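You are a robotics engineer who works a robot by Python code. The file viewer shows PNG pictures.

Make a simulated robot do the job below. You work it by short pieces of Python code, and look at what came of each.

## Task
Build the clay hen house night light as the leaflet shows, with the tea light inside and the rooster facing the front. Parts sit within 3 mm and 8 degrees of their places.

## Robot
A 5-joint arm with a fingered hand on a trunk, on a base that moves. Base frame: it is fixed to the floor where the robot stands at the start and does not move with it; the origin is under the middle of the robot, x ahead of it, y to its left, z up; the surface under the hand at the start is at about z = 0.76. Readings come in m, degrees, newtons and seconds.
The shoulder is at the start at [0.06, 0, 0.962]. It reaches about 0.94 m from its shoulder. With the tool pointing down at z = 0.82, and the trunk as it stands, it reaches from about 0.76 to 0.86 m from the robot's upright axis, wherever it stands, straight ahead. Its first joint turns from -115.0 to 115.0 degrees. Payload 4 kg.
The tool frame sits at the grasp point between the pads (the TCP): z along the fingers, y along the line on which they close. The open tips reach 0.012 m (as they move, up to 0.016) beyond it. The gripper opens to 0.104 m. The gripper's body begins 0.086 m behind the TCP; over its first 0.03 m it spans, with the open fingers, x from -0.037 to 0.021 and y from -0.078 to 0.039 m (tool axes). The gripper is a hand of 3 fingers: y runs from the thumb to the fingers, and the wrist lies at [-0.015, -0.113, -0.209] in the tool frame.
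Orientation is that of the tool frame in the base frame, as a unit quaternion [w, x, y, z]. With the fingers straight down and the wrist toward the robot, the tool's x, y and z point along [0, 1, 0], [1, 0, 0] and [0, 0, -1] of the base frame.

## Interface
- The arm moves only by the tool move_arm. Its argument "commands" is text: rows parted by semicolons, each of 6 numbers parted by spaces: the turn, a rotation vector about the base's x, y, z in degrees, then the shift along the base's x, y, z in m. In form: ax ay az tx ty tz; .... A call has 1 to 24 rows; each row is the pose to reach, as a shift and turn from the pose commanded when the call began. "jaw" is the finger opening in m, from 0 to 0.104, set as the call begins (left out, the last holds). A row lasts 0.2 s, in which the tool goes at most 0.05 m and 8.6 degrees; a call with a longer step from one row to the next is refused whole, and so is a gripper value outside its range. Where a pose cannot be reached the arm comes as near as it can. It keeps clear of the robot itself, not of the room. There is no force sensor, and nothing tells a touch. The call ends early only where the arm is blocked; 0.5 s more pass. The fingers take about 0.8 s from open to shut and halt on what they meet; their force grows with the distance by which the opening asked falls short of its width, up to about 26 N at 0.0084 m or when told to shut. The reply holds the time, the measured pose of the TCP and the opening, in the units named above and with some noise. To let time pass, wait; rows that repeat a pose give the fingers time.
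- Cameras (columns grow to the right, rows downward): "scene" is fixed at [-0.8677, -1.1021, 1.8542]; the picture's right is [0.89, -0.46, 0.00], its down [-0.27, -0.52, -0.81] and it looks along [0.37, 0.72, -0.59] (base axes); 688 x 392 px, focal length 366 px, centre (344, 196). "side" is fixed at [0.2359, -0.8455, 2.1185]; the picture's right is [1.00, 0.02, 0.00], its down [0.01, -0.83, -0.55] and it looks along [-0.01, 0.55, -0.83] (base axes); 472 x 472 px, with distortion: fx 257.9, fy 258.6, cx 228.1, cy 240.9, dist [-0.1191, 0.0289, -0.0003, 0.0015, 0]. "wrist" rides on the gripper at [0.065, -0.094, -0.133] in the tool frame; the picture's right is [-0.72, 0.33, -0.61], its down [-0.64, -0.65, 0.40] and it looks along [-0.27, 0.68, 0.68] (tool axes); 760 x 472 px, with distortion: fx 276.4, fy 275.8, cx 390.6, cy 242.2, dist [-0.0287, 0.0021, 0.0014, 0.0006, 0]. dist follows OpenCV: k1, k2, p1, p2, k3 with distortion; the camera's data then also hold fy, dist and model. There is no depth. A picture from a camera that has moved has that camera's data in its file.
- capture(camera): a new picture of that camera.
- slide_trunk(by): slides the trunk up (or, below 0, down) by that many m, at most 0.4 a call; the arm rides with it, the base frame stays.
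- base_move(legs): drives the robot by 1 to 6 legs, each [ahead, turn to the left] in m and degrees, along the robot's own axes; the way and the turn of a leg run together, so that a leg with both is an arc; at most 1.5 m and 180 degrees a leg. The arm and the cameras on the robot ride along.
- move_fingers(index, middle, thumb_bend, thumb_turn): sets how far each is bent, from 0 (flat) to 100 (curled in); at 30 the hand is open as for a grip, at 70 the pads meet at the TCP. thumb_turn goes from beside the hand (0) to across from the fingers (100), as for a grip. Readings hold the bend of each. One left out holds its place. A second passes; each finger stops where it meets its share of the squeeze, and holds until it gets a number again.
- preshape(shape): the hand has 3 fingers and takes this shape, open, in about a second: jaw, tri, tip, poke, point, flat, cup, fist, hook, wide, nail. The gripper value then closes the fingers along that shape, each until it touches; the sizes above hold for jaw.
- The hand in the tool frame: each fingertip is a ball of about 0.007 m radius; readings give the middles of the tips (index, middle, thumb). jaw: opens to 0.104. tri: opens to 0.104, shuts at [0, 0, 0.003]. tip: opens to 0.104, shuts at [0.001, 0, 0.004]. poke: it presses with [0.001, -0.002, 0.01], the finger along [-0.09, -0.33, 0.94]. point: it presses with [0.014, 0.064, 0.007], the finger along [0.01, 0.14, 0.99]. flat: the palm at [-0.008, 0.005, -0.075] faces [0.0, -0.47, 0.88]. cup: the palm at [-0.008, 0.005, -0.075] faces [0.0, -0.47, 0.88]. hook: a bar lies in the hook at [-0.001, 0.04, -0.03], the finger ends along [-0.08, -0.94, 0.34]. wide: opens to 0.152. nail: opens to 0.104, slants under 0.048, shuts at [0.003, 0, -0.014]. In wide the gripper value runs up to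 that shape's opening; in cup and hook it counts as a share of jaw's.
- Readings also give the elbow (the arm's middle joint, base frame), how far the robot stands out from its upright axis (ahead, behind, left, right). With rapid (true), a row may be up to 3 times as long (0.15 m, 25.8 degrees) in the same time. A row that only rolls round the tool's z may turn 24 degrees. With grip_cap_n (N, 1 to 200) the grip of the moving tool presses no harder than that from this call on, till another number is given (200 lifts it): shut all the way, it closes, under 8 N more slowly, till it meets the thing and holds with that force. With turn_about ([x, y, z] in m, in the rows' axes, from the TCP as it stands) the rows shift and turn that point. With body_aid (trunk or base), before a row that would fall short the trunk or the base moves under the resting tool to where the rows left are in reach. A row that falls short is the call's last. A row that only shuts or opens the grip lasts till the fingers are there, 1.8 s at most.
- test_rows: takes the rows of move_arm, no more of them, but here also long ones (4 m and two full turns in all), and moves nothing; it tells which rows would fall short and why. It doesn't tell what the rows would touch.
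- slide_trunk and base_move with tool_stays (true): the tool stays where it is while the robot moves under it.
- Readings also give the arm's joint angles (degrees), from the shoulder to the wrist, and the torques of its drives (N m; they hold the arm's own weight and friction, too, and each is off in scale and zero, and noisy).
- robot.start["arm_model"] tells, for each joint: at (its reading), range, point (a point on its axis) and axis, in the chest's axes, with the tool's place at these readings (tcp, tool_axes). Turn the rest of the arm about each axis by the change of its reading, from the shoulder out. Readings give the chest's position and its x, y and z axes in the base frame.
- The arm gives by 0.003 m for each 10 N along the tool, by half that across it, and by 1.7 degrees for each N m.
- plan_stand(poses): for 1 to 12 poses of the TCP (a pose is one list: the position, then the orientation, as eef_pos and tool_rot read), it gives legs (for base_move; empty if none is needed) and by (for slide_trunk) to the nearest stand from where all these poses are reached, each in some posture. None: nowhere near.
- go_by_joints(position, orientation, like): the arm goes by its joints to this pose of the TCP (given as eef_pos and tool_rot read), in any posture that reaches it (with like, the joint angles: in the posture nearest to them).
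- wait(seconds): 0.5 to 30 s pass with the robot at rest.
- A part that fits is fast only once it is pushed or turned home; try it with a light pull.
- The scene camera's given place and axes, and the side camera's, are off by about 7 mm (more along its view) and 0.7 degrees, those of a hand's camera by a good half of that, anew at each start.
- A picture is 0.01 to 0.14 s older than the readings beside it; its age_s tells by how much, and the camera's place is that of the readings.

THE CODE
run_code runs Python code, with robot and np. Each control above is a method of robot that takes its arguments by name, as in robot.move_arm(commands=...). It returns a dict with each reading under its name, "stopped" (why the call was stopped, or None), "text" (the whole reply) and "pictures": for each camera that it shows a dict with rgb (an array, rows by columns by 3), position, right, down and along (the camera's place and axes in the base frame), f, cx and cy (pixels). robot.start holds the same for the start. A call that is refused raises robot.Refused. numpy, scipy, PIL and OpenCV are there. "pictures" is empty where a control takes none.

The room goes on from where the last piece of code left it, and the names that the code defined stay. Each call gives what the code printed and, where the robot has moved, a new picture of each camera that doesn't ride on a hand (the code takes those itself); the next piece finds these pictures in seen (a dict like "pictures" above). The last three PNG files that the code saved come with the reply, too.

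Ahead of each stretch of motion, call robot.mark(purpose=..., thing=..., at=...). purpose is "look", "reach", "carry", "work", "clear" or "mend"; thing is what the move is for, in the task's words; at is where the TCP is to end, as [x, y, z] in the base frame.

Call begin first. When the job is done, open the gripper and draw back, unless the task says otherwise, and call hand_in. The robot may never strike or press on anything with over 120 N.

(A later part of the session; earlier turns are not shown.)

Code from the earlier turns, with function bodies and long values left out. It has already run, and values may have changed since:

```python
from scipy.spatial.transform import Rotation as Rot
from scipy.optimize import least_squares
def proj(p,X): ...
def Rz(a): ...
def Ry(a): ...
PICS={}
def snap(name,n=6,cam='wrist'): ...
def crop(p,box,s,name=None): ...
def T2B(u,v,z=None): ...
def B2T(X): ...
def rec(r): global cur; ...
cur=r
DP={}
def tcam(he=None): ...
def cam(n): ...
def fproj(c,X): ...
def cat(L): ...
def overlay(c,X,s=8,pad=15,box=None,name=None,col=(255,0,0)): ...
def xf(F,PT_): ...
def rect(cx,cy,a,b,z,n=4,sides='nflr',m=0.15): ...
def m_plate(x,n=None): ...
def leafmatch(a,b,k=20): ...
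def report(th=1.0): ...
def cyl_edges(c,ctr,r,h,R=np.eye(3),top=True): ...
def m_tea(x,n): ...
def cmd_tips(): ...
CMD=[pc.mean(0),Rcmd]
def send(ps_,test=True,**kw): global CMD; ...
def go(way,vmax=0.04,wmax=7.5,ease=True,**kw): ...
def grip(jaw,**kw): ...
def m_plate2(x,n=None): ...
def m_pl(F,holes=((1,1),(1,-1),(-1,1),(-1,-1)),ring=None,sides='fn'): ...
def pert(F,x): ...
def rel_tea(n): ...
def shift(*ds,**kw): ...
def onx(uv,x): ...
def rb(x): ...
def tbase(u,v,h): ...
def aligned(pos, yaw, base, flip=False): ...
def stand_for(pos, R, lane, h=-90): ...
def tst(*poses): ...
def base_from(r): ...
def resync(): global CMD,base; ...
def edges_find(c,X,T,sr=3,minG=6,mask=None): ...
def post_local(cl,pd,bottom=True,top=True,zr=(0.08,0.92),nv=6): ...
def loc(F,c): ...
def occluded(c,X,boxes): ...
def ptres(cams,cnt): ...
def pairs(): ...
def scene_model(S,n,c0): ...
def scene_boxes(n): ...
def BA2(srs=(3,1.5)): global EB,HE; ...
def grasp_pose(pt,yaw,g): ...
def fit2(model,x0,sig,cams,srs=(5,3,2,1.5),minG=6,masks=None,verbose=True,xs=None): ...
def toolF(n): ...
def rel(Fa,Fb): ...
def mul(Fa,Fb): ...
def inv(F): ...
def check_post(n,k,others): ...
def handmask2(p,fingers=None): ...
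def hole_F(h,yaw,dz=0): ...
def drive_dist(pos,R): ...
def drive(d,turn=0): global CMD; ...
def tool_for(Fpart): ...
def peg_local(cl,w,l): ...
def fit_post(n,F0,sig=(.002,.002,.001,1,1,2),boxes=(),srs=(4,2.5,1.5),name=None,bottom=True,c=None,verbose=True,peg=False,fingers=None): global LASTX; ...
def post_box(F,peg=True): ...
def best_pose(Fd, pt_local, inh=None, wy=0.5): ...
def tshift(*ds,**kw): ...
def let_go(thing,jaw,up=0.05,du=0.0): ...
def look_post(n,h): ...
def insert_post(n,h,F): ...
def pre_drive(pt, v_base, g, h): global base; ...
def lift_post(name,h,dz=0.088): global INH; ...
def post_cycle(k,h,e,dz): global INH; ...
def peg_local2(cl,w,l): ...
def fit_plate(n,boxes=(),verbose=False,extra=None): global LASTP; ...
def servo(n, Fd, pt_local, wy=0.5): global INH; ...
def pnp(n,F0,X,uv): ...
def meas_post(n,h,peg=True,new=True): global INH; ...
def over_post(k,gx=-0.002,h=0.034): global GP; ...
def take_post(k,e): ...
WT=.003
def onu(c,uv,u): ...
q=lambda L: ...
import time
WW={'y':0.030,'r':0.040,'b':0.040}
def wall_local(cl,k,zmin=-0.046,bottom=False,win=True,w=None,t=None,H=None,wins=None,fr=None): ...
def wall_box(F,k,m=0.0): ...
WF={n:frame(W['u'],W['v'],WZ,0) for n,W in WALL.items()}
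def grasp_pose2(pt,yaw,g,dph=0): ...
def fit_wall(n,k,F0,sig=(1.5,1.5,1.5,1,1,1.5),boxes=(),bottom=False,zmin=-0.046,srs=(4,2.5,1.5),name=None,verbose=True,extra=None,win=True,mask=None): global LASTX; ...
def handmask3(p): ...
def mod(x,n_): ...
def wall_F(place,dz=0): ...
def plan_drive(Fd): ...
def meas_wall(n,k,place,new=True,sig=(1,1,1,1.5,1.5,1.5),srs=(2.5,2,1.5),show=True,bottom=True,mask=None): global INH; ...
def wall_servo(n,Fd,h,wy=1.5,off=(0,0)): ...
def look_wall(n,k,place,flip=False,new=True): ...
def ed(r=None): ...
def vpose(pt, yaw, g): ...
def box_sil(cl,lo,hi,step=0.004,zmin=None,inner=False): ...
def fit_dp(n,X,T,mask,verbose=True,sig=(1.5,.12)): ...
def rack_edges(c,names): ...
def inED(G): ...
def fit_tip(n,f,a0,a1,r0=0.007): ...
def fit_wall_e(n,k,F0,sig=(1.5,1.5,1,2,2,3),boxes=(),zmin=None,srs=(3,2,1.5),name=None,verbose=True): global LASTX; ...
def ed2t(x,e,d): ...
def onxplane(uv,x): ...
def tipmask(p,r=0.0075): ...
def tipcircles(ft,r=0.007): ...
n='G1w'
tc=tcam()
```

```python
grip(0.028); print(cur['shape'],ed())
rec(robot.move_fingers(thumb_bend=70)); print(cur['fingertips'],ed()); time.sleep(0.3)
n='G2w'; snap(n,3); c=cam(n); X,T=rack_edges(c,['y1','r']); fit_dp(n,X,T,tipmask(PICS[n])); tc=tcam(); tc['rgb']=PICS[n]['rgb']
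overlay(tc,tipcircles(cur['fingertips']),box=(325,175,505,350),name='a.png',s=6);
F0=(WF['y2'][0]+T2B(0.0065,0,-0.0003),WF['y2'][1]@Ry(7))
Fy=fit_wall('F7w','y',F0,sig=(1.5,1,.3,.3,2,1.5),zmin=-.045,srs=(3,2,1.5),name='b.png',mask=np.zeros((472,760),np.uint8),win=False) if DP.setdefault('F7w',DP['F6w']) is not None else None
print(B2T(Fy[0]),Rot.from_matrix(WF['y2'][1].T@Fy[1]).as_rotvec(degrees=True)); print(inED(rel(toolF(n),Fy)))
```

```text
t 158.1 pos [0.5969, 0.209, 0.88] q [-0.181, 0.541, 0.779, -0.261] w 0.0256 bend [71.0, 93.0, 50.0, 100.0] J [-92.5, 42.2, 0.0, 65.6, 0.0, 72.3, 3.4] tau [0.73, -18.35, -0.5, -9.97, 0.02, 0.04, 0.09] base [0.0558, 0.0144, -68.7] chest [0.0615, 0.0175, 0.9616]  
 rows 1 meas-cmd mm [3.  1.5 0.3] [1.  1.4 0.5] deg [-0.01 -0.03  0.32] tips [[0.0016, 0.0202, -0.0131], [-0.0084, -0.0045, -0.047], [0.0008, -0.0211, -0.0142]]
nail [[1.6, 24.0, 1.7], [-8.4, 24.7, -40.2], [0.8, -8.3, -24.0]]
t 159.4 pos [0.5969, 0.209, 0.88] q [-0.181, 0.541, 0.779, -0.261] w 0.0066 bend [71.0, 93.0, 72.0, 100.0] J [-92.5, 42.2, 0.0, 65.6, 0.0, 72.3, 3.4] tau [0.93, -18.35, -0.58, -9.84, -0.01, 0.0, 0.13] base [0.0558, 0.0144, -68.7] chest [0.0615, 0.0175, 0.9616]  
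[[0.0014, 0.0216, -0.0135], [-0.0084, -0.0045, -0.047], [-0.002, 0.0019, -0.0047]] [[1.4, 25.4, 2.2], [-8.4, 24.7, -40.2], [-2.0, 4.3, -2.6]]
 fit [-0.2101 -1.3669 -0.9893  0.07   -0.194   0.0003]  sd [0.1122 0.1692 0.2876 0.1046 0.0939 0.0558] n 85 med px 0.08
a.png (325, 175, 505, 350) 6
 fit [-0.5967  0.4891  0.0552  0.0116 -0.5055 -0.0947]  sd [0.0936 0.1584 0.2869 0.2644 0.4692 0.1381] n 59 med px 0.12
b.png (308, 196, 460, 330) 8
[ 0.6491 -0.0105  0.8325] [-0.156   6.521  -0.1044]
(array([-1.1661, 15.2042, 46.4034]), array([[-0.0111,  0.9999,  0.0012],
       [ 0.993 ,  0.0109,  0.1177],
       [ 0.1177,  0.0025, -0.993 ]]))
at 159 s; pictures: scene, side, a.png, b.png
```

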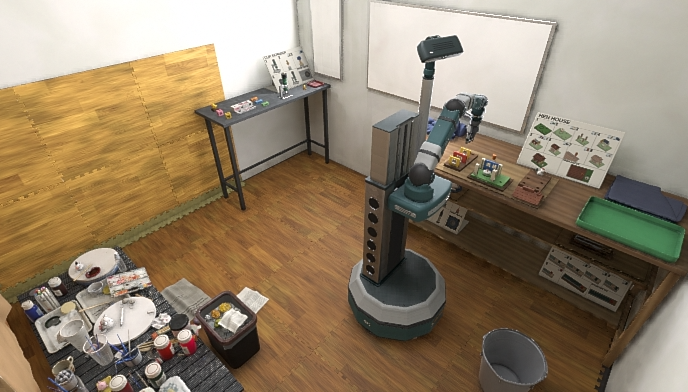

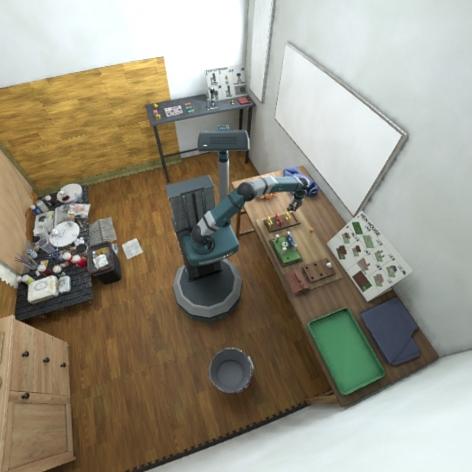

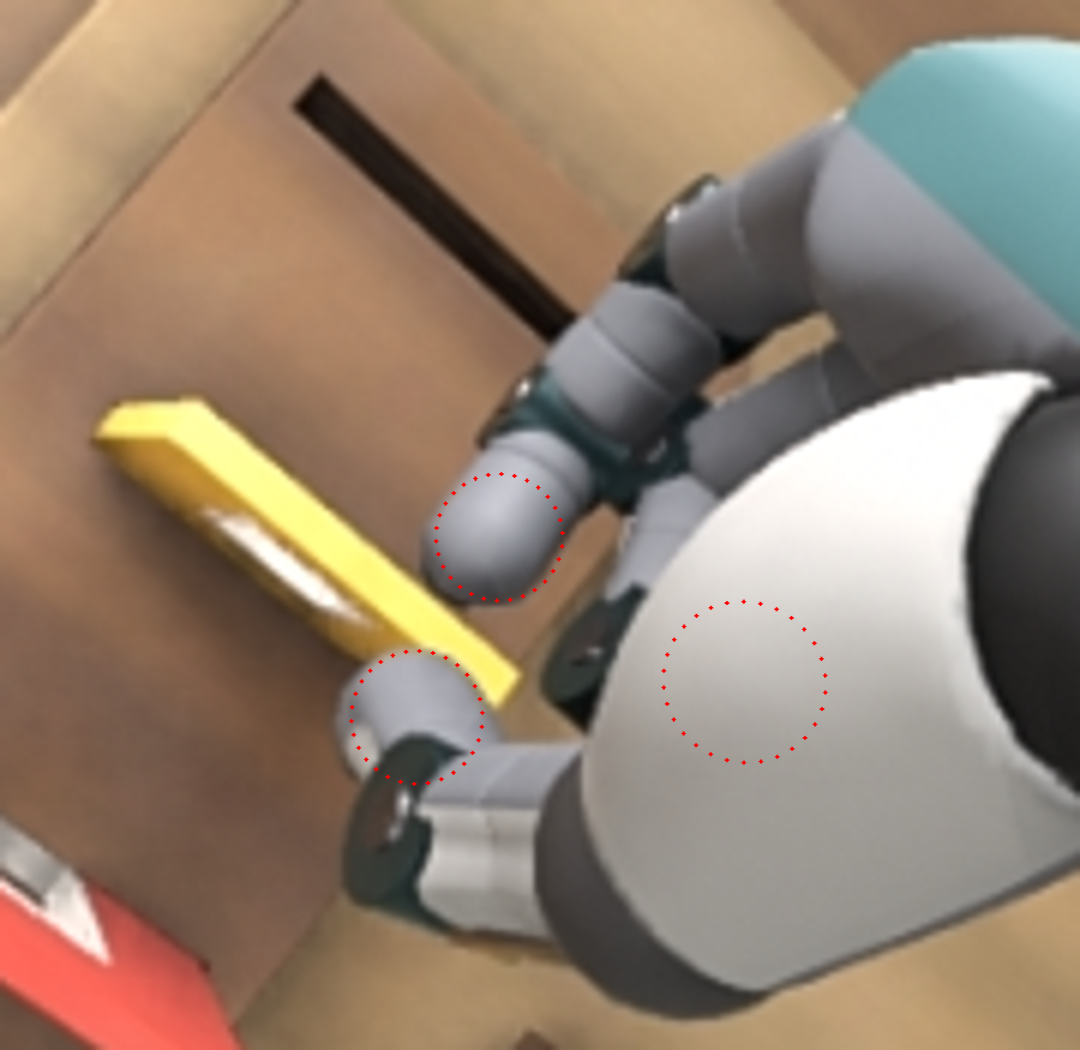

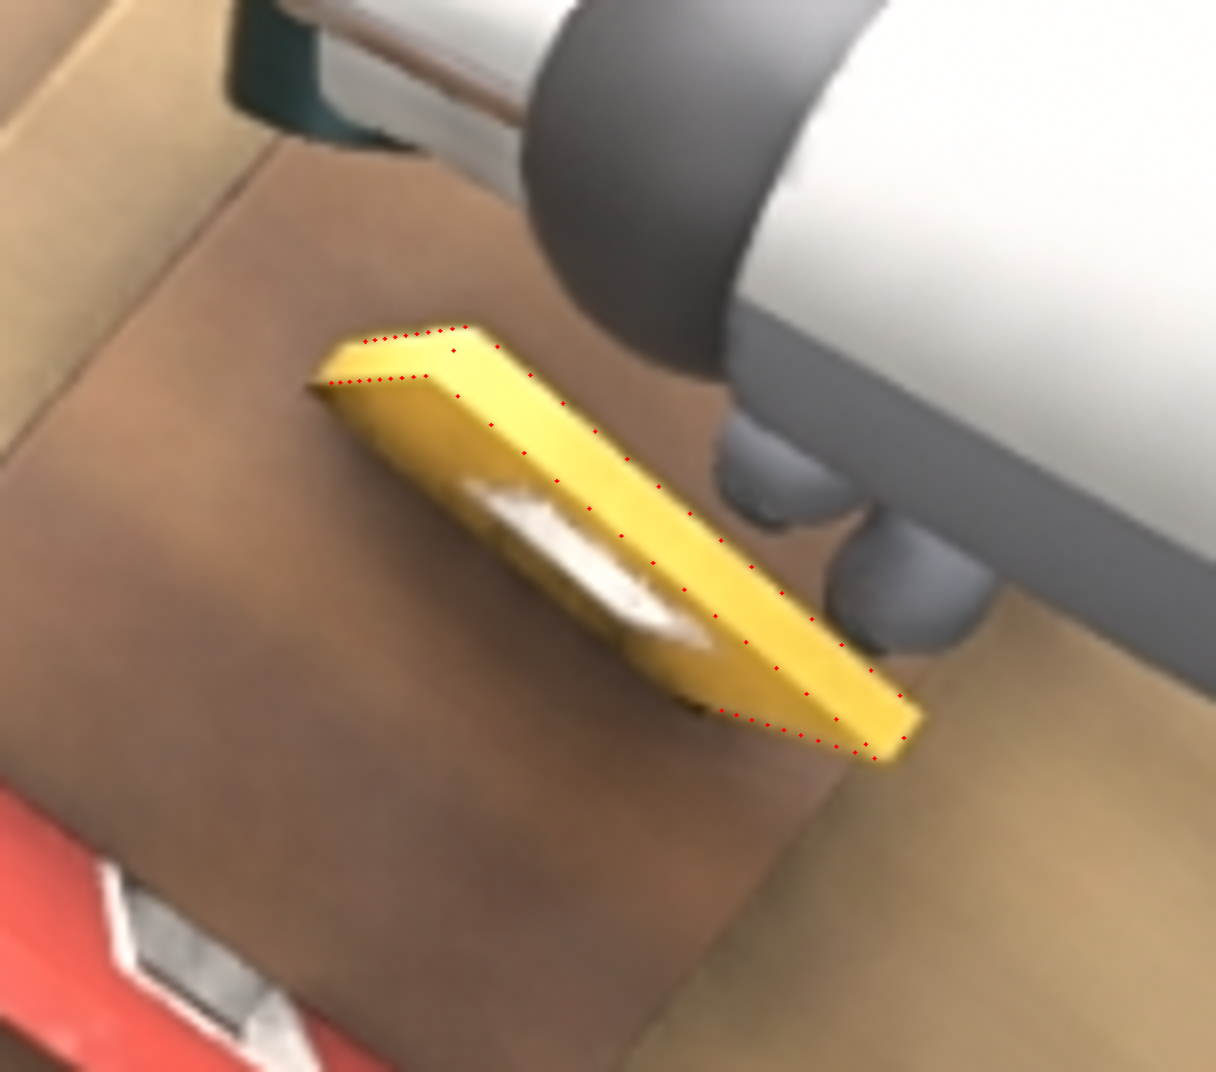

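```python
rec(robot.move_fingers(thumb_bend=68)); print(cur['fingertips'],ed()); time.sleep(0.3)
n='G3w'; snap(n,3); tc=tcam(); tc['rgb']=PICS[n]['rgb']
overlay(tc,tipcircles(cur['fingertips']),box=(325,175,505,350),name='a.png',s=6);
ft=np.array(cur['fingertips']); fit_tip(n,ft[0],95,265);
```

```text
t 160.7 pos [0.5969, 0.209, 0.88] q [-0.181, 0.541, 0.779, -0.261] w 0.018 bend [71.0, 93.0, 43.0, 100.0] J [-92.5, 42.2, 0.0, 65.6, 0.0, 72.3, 3.4] tau [0.23, -18.33, -0.19, -10.16, 0.07, 0.06, 0.12] base [0.0558, 0.0144, -68.7] chest [0.0615, 0.0175, 0.9616]  
[[0.0014, 0.0216, -0.0135], [-0.0084, -0.0045, -0.047], [-0.0042, -0.0083, 0.0023]] [[1.4, 25.4, 2.2], [-8.4, 24.7, -40.2], [-4.2, -8.0, -3.2]]
a.png (325, 175, 505, 350) 6
 fit [-1.3194 -0.0999 -0.1941]  sd [0.1723 0.0791 0.1092] n 22 med px 0.14
  tip x,e 1.44 24.06 r 6.81
at 161 s; pictures: scene, side, a.png
```

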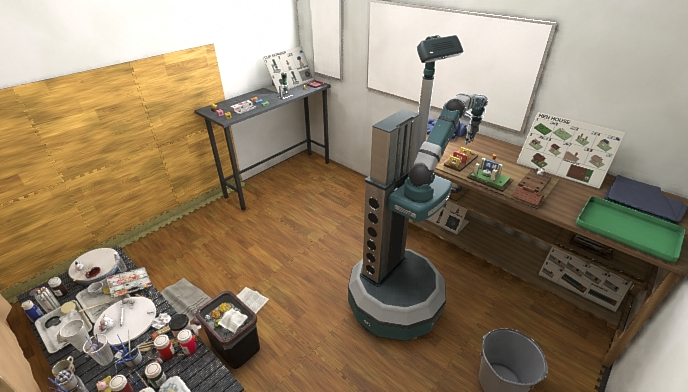

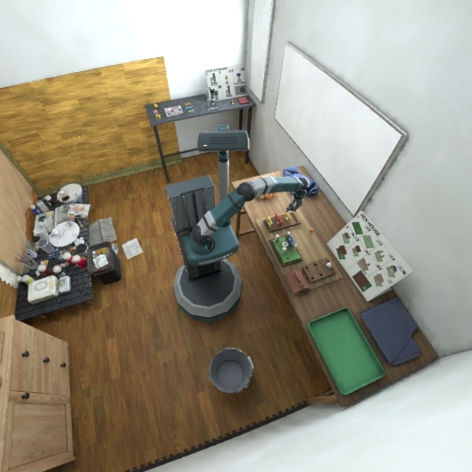

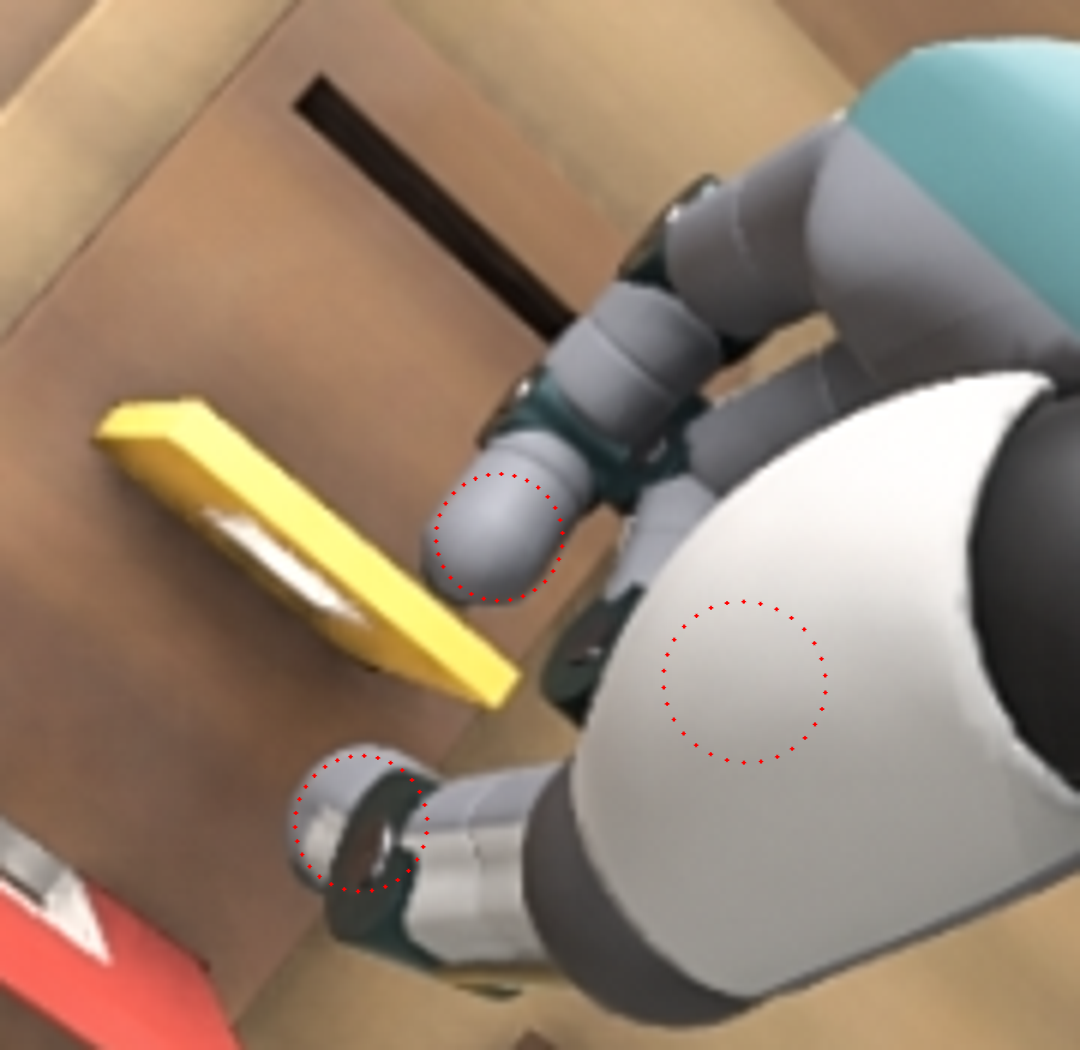

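```python
robot.mark(purpose='reach',thing='yellow left wall',at=list(CMD[0]+T2B(-0.0078,-0.0022,-0.0505)))
tshift([2,-1.5,-14],[3.2,-2.2,-32],[3.2,-2.2,-45],[2,-2.2,-50.5],[-3,-2.2,-50.5],[-7.8,-2.2,-50.5])
rec(robot.move_fingers(thumb_bend=81)); print(cur['fingertips'],ed()); time.sleep(0.3)
def hand_view(n,Fs,k='y',zmin=-.06,box=(325,195,485,335),s=8):
    tc=tcam(); tc['rgb']=PICS[n]['rgb']; G=rel(toolF(n),Fs); ft=np.array(PICS[n]['reading']['fingertips'])
    overlay(tc,np.vstack([tipcircles(ft[[0,2]]),xf(G,box_sil(loc(G,tc),(-WT,-WW[k],zmin),(WT,WW[k],0),step=.003,inner=True))[0]]),box=box,name='a.png',s=s)
n='G4w'; snap(n,3); c=cam(n); X,T=rack_edges(c,['y1','r']); fit_dp(n,X,T,tipmask(PICS[n]))
print(inED(rel(toolF(n),WF['y2']))); hand_view(n,WF['y2'],zmin=-.05)
```

```text
t 162.4 pos [0.5884, 0.2028, 0.829] q [-0.183, 0.545, 0.776, -0.261] w 0.019 bend [71.0, 93.0, 44.0, 100.0] J [-92.3, 42.9, 0.0, 72.7, 0.0, 64.5, 3.8] tau [0.53, -17.45, -0.64, -10.02, 0.06, 0.28, 0.15] base [0.0558, 0.0144, -68.7] chest [0.0615, 0.0175, 0.9616]  
 rows 6 meas-cmd mm [ 0.5 -0.2 -0.2] [-0.9 -0.1 -0. ] deg [ 0.04 -0.02  0.01] tips [[0.0014, 0.0216, -0.0135], [-0.0084, -0.0045, -0.047], [-0.0052, -0.0089, 0.0018]]
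t 163.7 pos [0.5894, 0.2037, 0.8317] q [-0.182, 0.545, 0.777, -0.259] w 0.0049 bend [69.0, 93.0, 82.0, 100.0] J [-92.4, 42.9, 0.0, 72.5, 0.0, 64.5, 3.8] tau [0.82, -17.06, -0.53, -7.37, -0.02, 0.23, 0.03] base [0.0558, 0.0144, -68.7] chest [0.0614, 0.0176, 0.9617]  
[[0.0012, 0.0248, -0.0144], [-0.0086, -0.0033, -0.0472], [-0.0031, 0.0073, -0.0037]] [[1.2, 28.5, 3.4], [-8.6, 25.8, -39.7], [-3.1, 8.1, 1.4]]
 fit [ 0.3797 -0.0096 -0.7431  0.103  -0.2431 -0.0021]  sd [0.0615 0.0975 0.221  0.0959 0.0832 0.0446] n 85 med px 0.07
(array([-0.1716, 18.2129, -3.2193]), array([[-0.0001,  1.    , -0.0004],
       [ 0.9999,  0.0001,  0.0066],
       [ 0.0066, -0.0004, -0.9999]]))
a.png (325, 195, 485, 335) 8
at 164 s; pictures: scene, side, a.png
```

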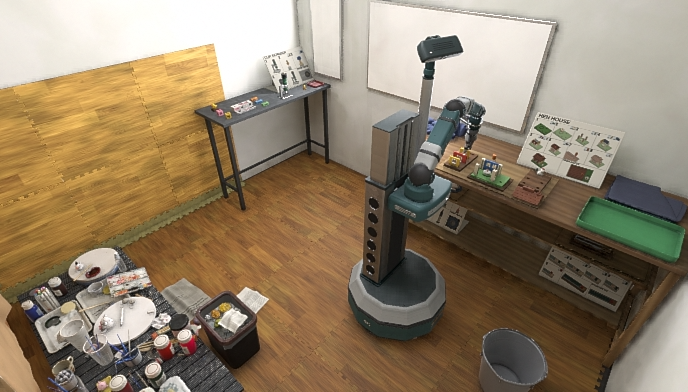

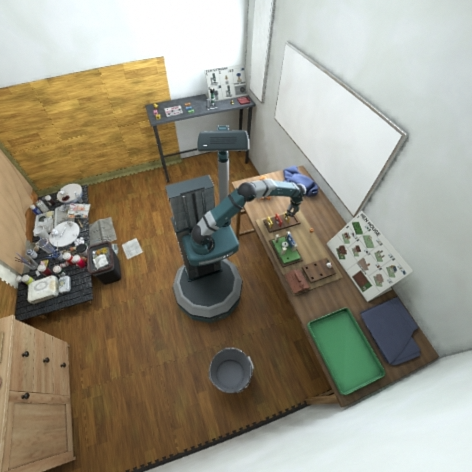

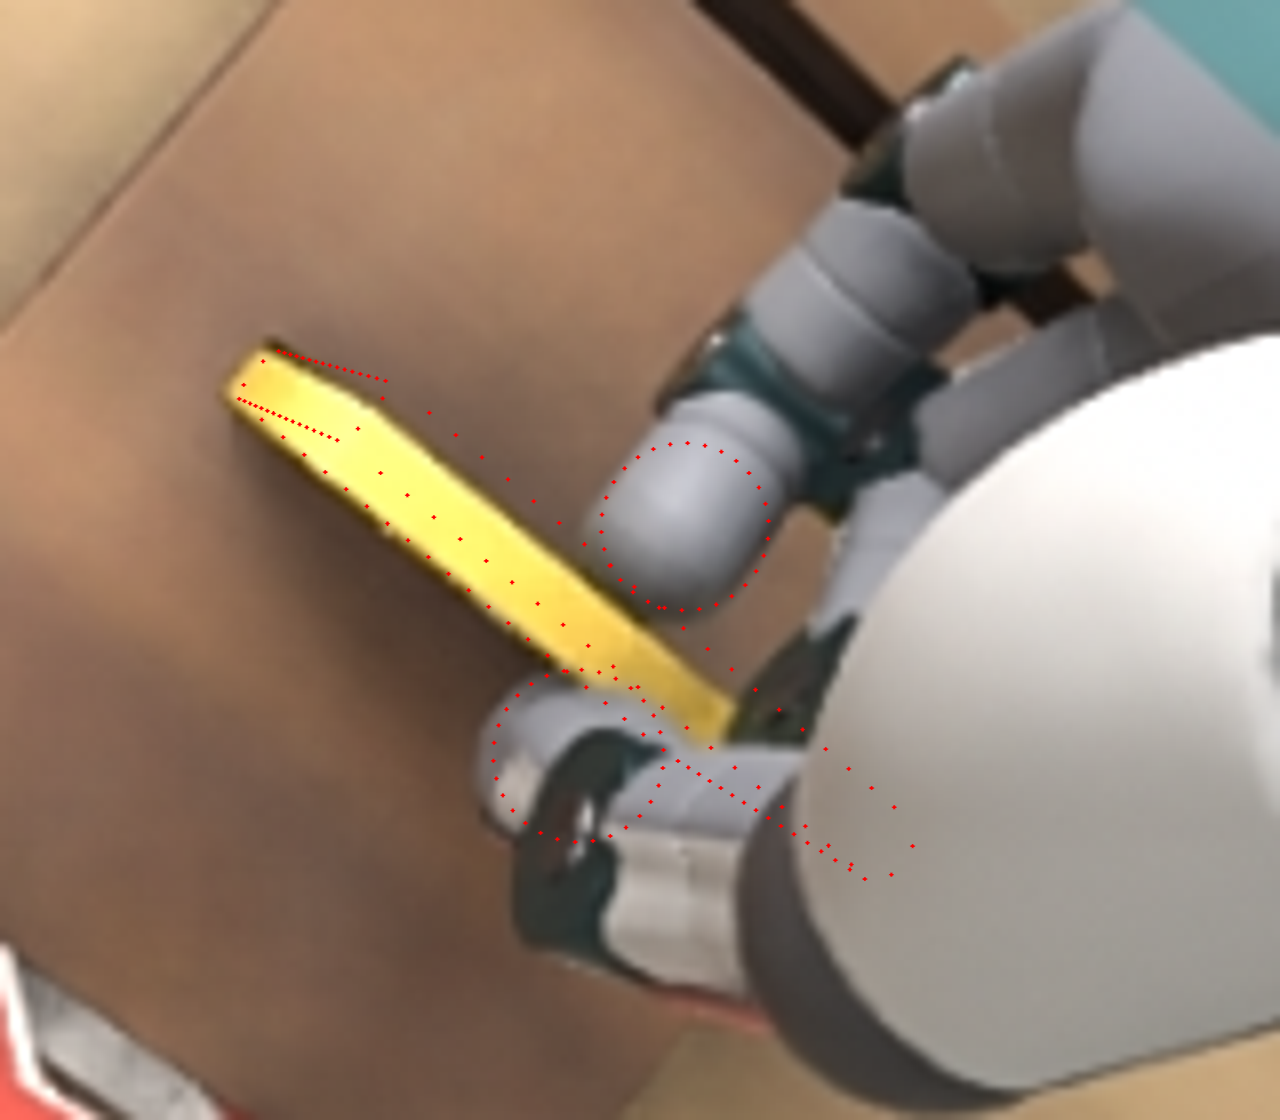

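```python
Fw=fit_wall_e('G4w','y',pert(WF['y2'],np.r_[T2B(-.0025,0,0),T2B(0,-2.5,0)]),zmin=-.046); print(inED(rel(toolF('G4w'),Fw)))
robot.mark(purpose='carry',thing='yellow left wall',at=list(CMD[0]+[0,0,0.008]))
tshift([0.5,0,3.5],[1.0,0,8])
n='G5w'; snap(n,3); c=cam(n); X,T=rack_edges(c,['y1','r']); fit_dp(n,X,T,tipmask(PICS[n])); print(ed())
G=rel(toolF('G4w'),Fw); F0=mul(toolF(n),G); hand_view(n,F0,zmin=-.056)
```

```text
fit [-0.0168  0.4572 -0.0393 -0.2064  0.118   0.6874]  sd [0.2892 0.6902 0.9892 1.6941 1.0484 0.3264] n 31 med px 0.04
(array([ 0.264 , 15.8534, -3.1959]), array([[ 0.012 ,  0.9999,  0.0018],
       [ 0.9993, -0.0119, -0.0338],
       [-0.0338,  0.0022, -0.9994]]))
t 164.4 pos [0.5912, 0.203, 0.8365] q [-0.182, 0.544, 0.776, -0.261] w 0.0049 bend [68.0, 93.0, 82.0, 100.0] J [-92.3, 42.9, 0.0, 71.6, 0.0, 65.5, 3.8] tau [0.86, -18.69, -0.34, -10.19, -0.01, 0.43, 0.0] base [0.0558, 0.0144, -68.7] chest [0.0616, 0.0175, 0.9616]  
 rows 2 meas-cmd mm [ 2.6 -0.1 -2.2] [ 0.9 -0.2 -0.5] deg [ 0.02  0.09 -0.03] tips [[0.0015, 0.0243, -0.0123], [-0.0086, -0.0033, -0.0472], [-0.0031, 0.0073, -0.0037]]
 fit [-0.5276 -0.0951 -0.2605  0.0912 -0.2433 -0.0324]  sd [0.0675 0.1048 0.2352 0.0974 0.0852 0.0476] n 85 med px 0.09
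[[1.5, 26.8, 4.8], [-8.6, 25.8, -39.7], [-3.1, 8.1, 1.4]]
a.png (325, 195, 485, 335) 8
at 164 s; pictures: scene, side, a.png
```

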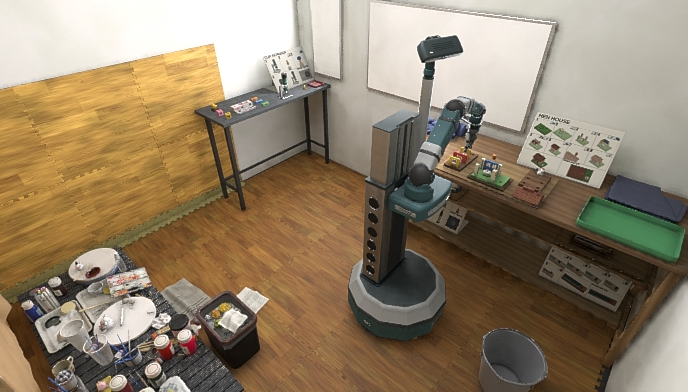

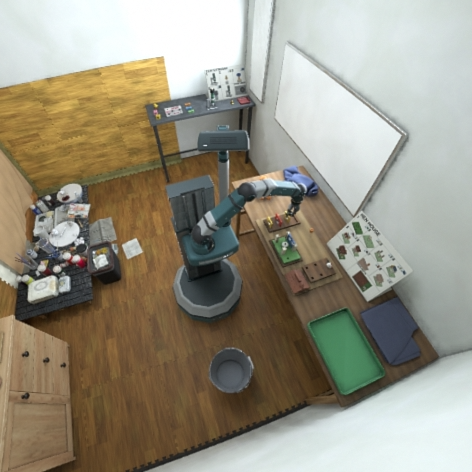

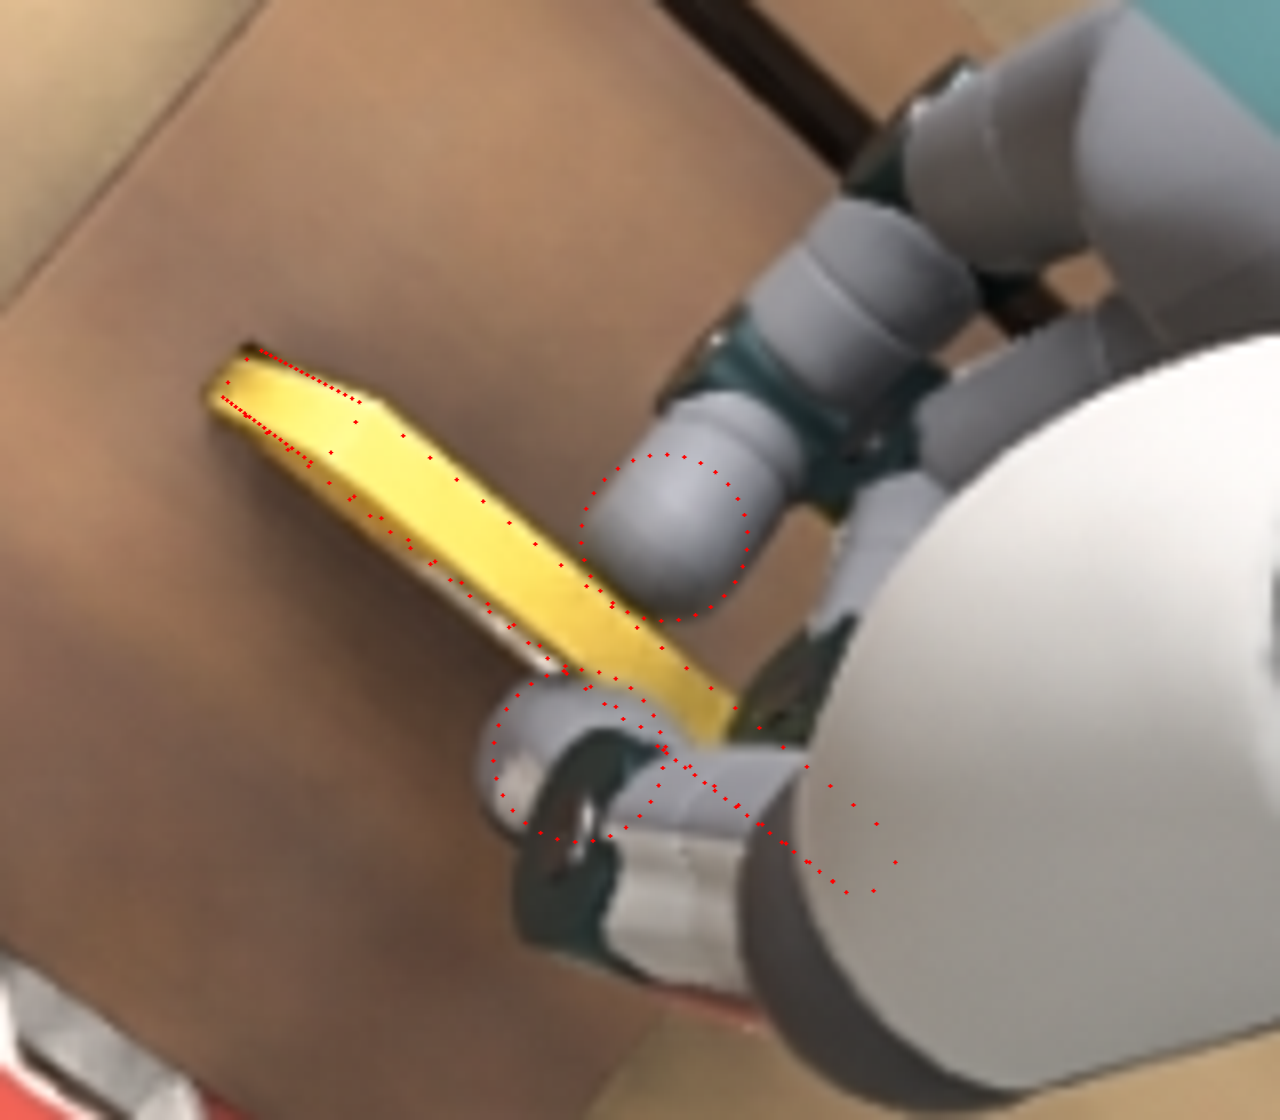

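```python
robot.mark(purpose='carry',thing='yellow left wall',at=list(CMD[0]+[0,0,0.03]))
tshift([0,0,4],[0,0,14],[-2,0,30])
n='G6w'; snap(n,3); c=cam(n); X,T=rack_edges(c,['y1','r']); fit_dp(n,X,T,tipmask(PICS[n])); print(ed())
G=rel(toolF('G4w'),Fw); F0=mul(toolF(n),G); hand_view(n,F0)
```

```text
t 165.5 pos [0.589, 0.2033, 0.8668] q [-0.183, 0.545, 0.776, -0.26] w 0.0054 bend [70.0, 93.0, 78.0, 100.0] J [-92.4, 40.8, 0.0, 70.1, 0.0, 69.1, 3.8] tau [0.82, -18.12, -0.16, -10.58, 0.06, 0.19, 0.04] base [0.0558, 0.0144, -68.7] chest [0.0616, 0.0175, 0.9616]  
 rows 3 meas-cmd mm [ 2.5  2.  -1.7] [ 0.6  0.7 -0.2] deg [ 0.04 -0.02 -0.  ] tips [[0.0016, 0.0223, -0.0131], [-0.0086, -0.0033, -0.0472], [-0.0122, 0.0095, -0.0072]]
 fit [-0.6181 -1.6973  0.2881  0.0484 -0.1311 -0.0123]  sd [0.091  0.1425 0.2533 0.1038 0.0907 0.0528] n 85 med px 0.07
[[1.6, 25.7, 3.0], [-8.6, 25.8, -39.7], [-12.2, 11.9, -0.0]]
a.png (325, 195, 485, 335) 8
at 165 s; pictures: scene, side, a.png
```

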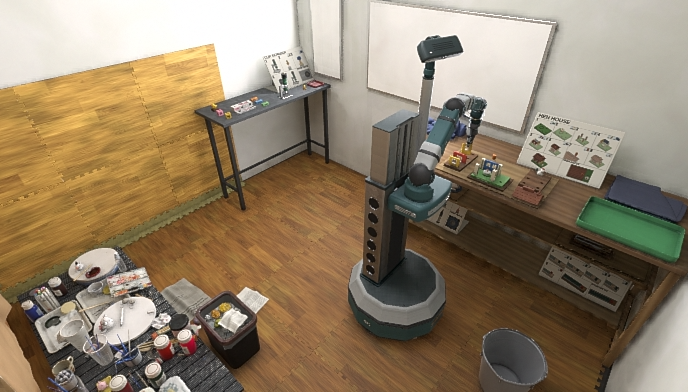

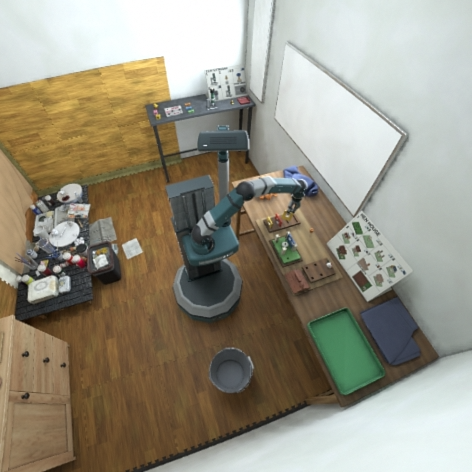

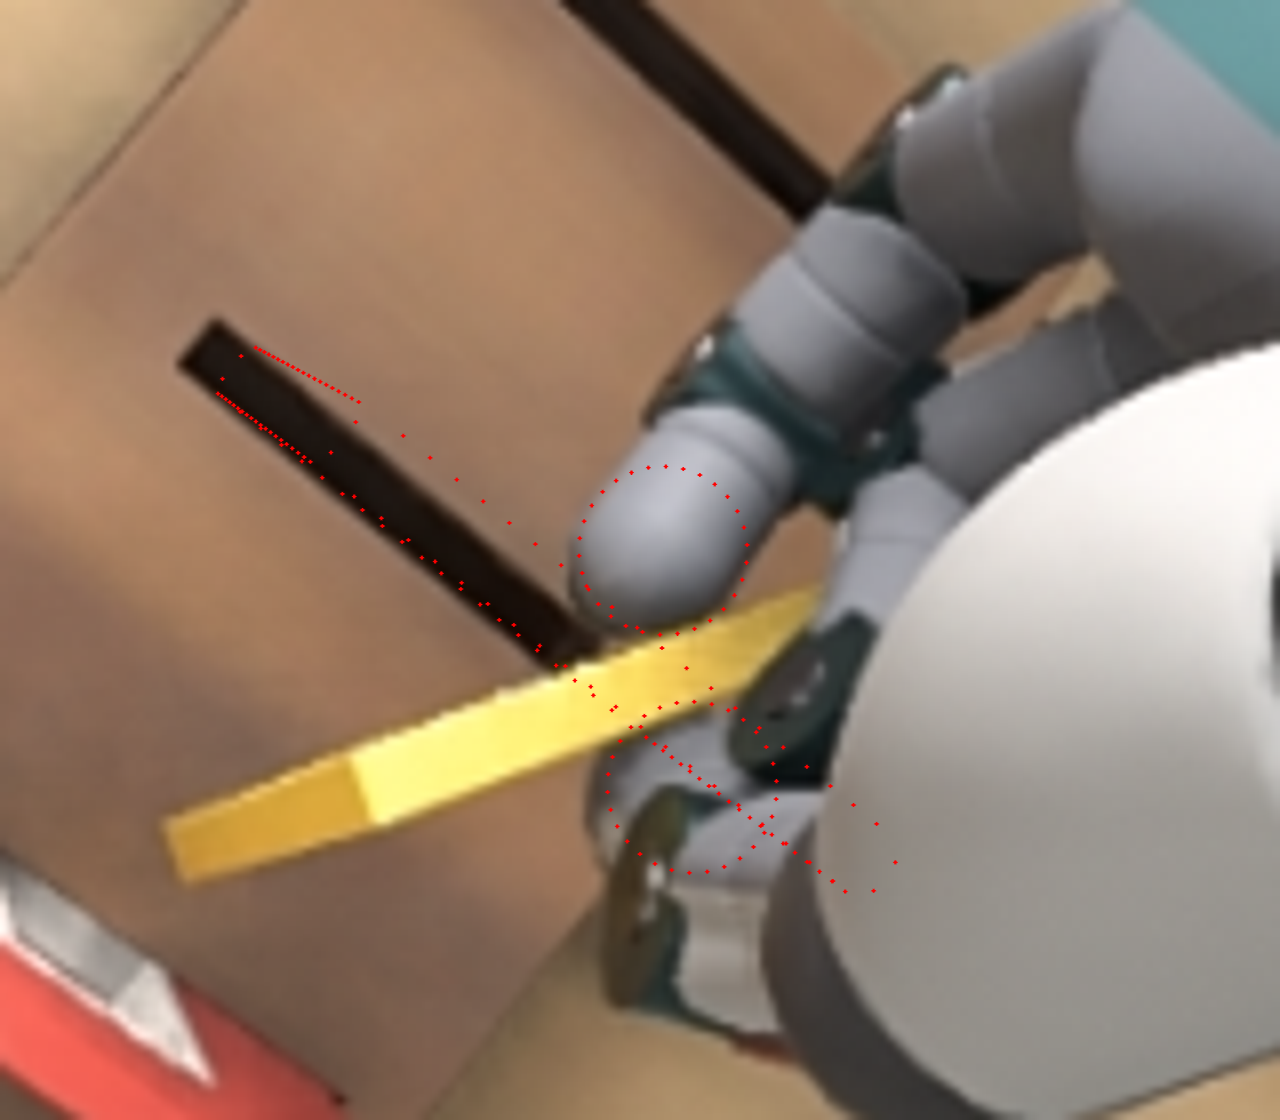

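```python
n='G7w'; snap(n,3); DP[n]=DP['G6w']
print('change since',np.abs(PICS[n]['f32']-PICS['G6w']['f32'])[250:330,330:440].mean())
cp=lambda a:np.array(a,float)/8+[325,195]-.5
Fh=mul(toolF(n),G); F0=(Fh[0],Rz(45)@Fh[1])
Fq=pnp(n,F0,[(WT,.03,0),(-WT,.03,0),(WT,.03,-.06),(-WT,.03,-.06)],cp([(355,765),(385,822),(163,825),(190,882)]))
print(B2T(Fq[0]),Rot.from_matrix(WF['y2'][1].T@Fq[1]).as_euler('ZYX',degrees=True))
Fq=fit_wall_e(n,'y',Fq,sig=(3,3,3,5,5,5),name='b.png')
print(B2T(Fq[0]),Rot.from_matrix(WF['y2'][1].T@Fq[1]).as_euler('ZYX',degrees=True)); print(inED(rel(toolF(n),Fq)))
print('corners',[B2T(Fq[0]+Fq[1]@[0,y,z]).round(4) for y in(.03,-.03) for z in(0,-.06)])
Ft=toolF(n); print('tips in wall frame',[(Fq[1].T@(Ft[0]+Ft[1]@f-Fq[0])*1000).round(1) for f in np.array(cur['fingertips'])])
snap('G7c',6,'scene'); uv=proj(PICS['G7c'],CMD[0])[0].astype(int); crop(PICS['G7c'],(uv[0]-35,uv[1]-35,uv[0]+35,uv[1]+35),12,'c.png');
```

```text
change since 3.0014648
pnp res [-0.1 -0.3  0.1  0.3  0.2  0.5 -0.2 -0.5]
[ 0.6438 -0.0216  0.841 ] [65.0617 14.5335 16.0518]
 fit [ 2.0734 -3.57   -2.539  -0.3915  2.5165 -4.2243]  sd [0.8058 0.677  1.5877 0.2513 1.0342 0.3521] n 42 med px 0.1
b.png (310, 226, 463, 339) 9
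[ 0.6445 -0.0257  0.8384] [61.4883 15.217  18.5897]
(array([-14.4516,  20.34  ,  27.2318]), array([[ 0.8475,  0.5265,  0.0667],
       [ 0.4602, -0.7917,  0.4018],
       [ 0.2644, -0.3098, -0.9133]]))
corners [array([ 0.6207, -0.0099,  0.8477]), array([ 0.5968, -0.0139,  0.7928]), array([ 0.6683, -0.0415,  0.8292]), array([ 0.6443, -0.0455,  0.7743])]
tips in wall frame [array([ 9.6, 11.7, 25.4]), array([-10.2,  19.5,  63.7]), array([-9.2, 16.3, 21.7])]
at 165 s; pictures: b.png, c.png
```

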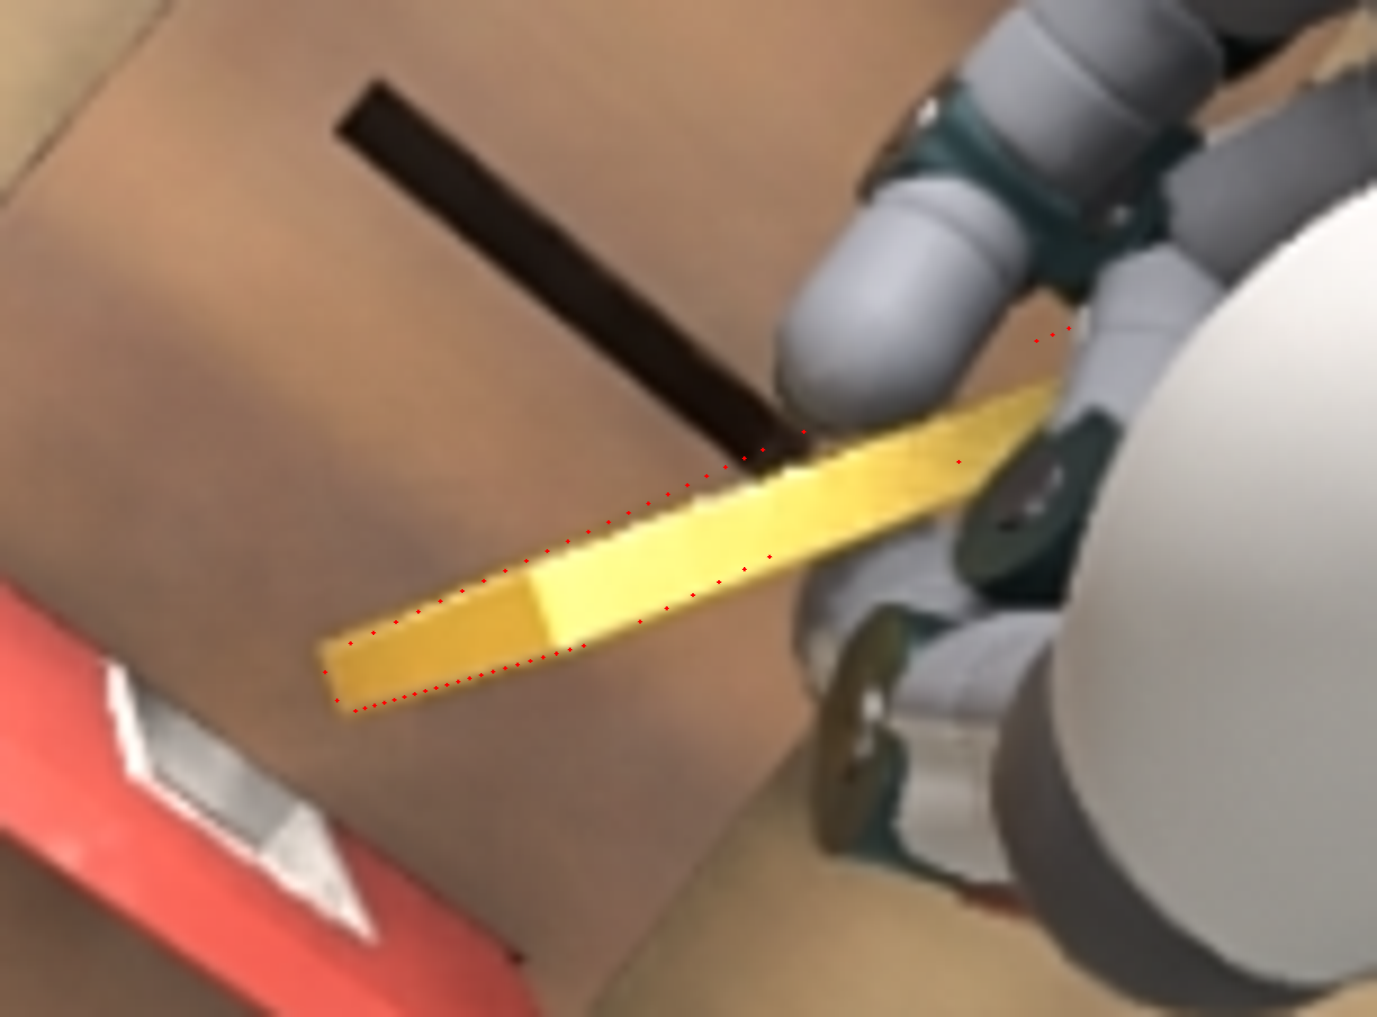

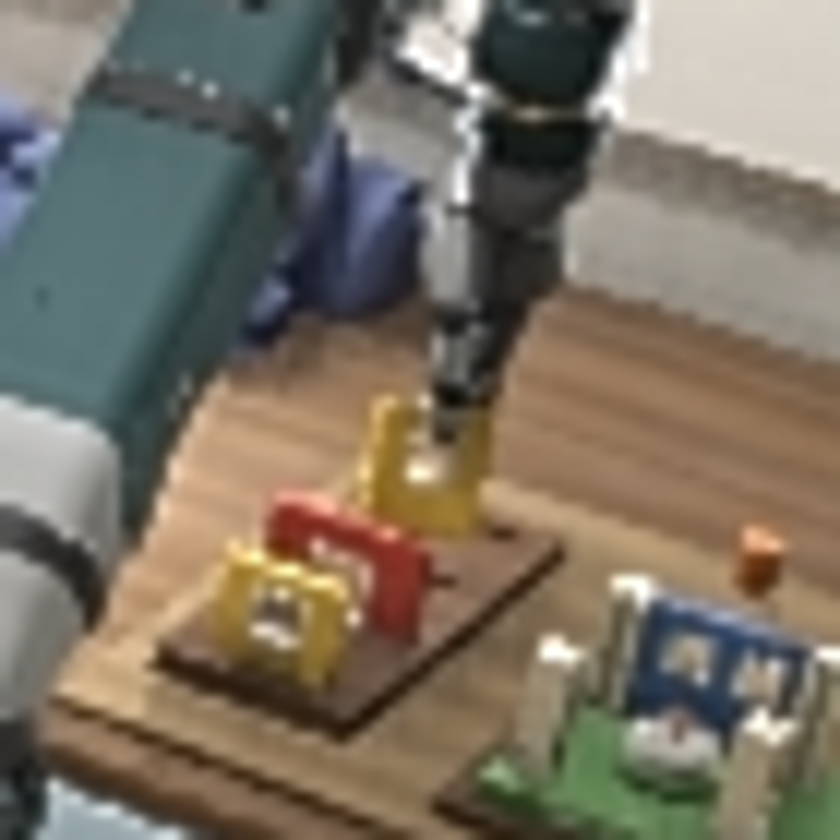

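```python
n='G7w'; c=cam(n); Ft=toolF(n); tips=[Ft[0]+Ft[1]@f for f in np.array(cur['fingertips'])]
cp9=lambda a:np.array(a,float)/9+[310,226]-.5
Xc=np.array([(WT,.03,0),(-WT,.03,0),(WT,.03,-.06),(-WT,.03,-.06)]); Uc=cp9([(527,571),(553,649),(318,648),(343,714)])
far=cp9([(600,541),(700,504),(900,433),(1030,388)]); near=cp9([(600,636),(700,602),(800,566),(900,528)])
def lres(F,a,b,U):
    p=fproj(c,xf(F,(np.array([a,b]),np.zeros((2,3))))[0]); t=(p[1]-p[0])/np.linalg.norm(p[1]-p[0]); return (U-p[0])@[-t[1],t[0]]
def res(x):
    F=pert(F0,np.r_[x[:3]/1000,x[3:]]); tl=[F[1].T@(t-F[0])*1000 for t in tips]
    return np.r_[(fproj(c,xf(F,(Xc,Xc))[0])-Uc).ravel()/.4,lres(F,(WT,.03,0),(WT,-.03,0),far)/.4,lres(F,(-WT,.03,0),(-WT,-.03,0),near)/.4,(tl[0][2]+7)/3,(tl[0][1]-1)/4]
s=least_squares(res,np.zeros(6)); Fq=pert(F0,np.r_[s.x[:3]/1000,s.x[3:]]); print(s.fun.round(1),np.sqrt(np.diag(np.linalg.inv(s.jac.T@s.jac))))
print(B2T(Fq[0]),'yaw,lean,tilt',Rot.from_matrix(WF['y2'][1].T@Fq[1]).as_euler('ZYX',degrees=True)); print(inED(rel(Ft,Fq)))
print('corners',[B2T(Fq[0]+Fq[1]@[0,y,z]).round(4) for y in(.03,-.03) for z in(0,-.06)])
print('tips in wall frame',[(Fq[1].T@(t-Fq[0])*1000).round(1) for t in tips])
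hand_view(n,Fq)
p=PICS['G7c']; X=np.vstack([xf(F_,box_sil(loc(F_,p),(-WT,-w_,zz),(WT,w_,0),step=.006,inner=True))[0] for F_,w_,zz in((Fq,.03,-.06),(WF['r'],.04,-.05),(WF['y1'],.03,-.05))])
uv=proj(p,CMD[0])[0].astype(int); overlay(p,X,box=(uv[0]-25,uv[1]-15,uv[0]+20,uv[1]+32),s=20,name='c.png');
```

```text
[-0.4 -1.2  0.6  1.4  0.5 -0.  -0.4  0.   0.1 -0.3 -0.5 -0.3 -0.4  0.4  0.7  0.5  0.4 -1.2] [0.1912 0.7989 2.3596 0.2715 0.3153 0.3338]
[ 0.6433 -0.0148  0.8718] yaw,lean,tilt [56.2293 17.2421 10.6686]
(array([-3.5005, 19.2856, -6.1658]), array([[ 0.7935,  0.5924,  0.1396],
       [ 0.5303, -0.7855,  0.3188],
       [ 0.2985, -0.179 , -0.9374]]))
corners [array([0.6197, 0.003 , 0.8771]), array([ 0.6008, -0.0054,  0.8208]), array([ 0.6669, -0.0325,  0.8665]), array([ 0.648 , -0.0409,  0.8102])]
tips in wall frame [array([10.2, -3.6, -5.8]), array([-10.6,  -2.1,  32.8]), array([-9. , -0.5, -9.3])]
a.png (325, 195, 485, 335) 8
c.png (np.int64(441), np.int64(130), np.int64(486), np.int64(177)) 20
at 165 s; pictures: a.png, c.png
```

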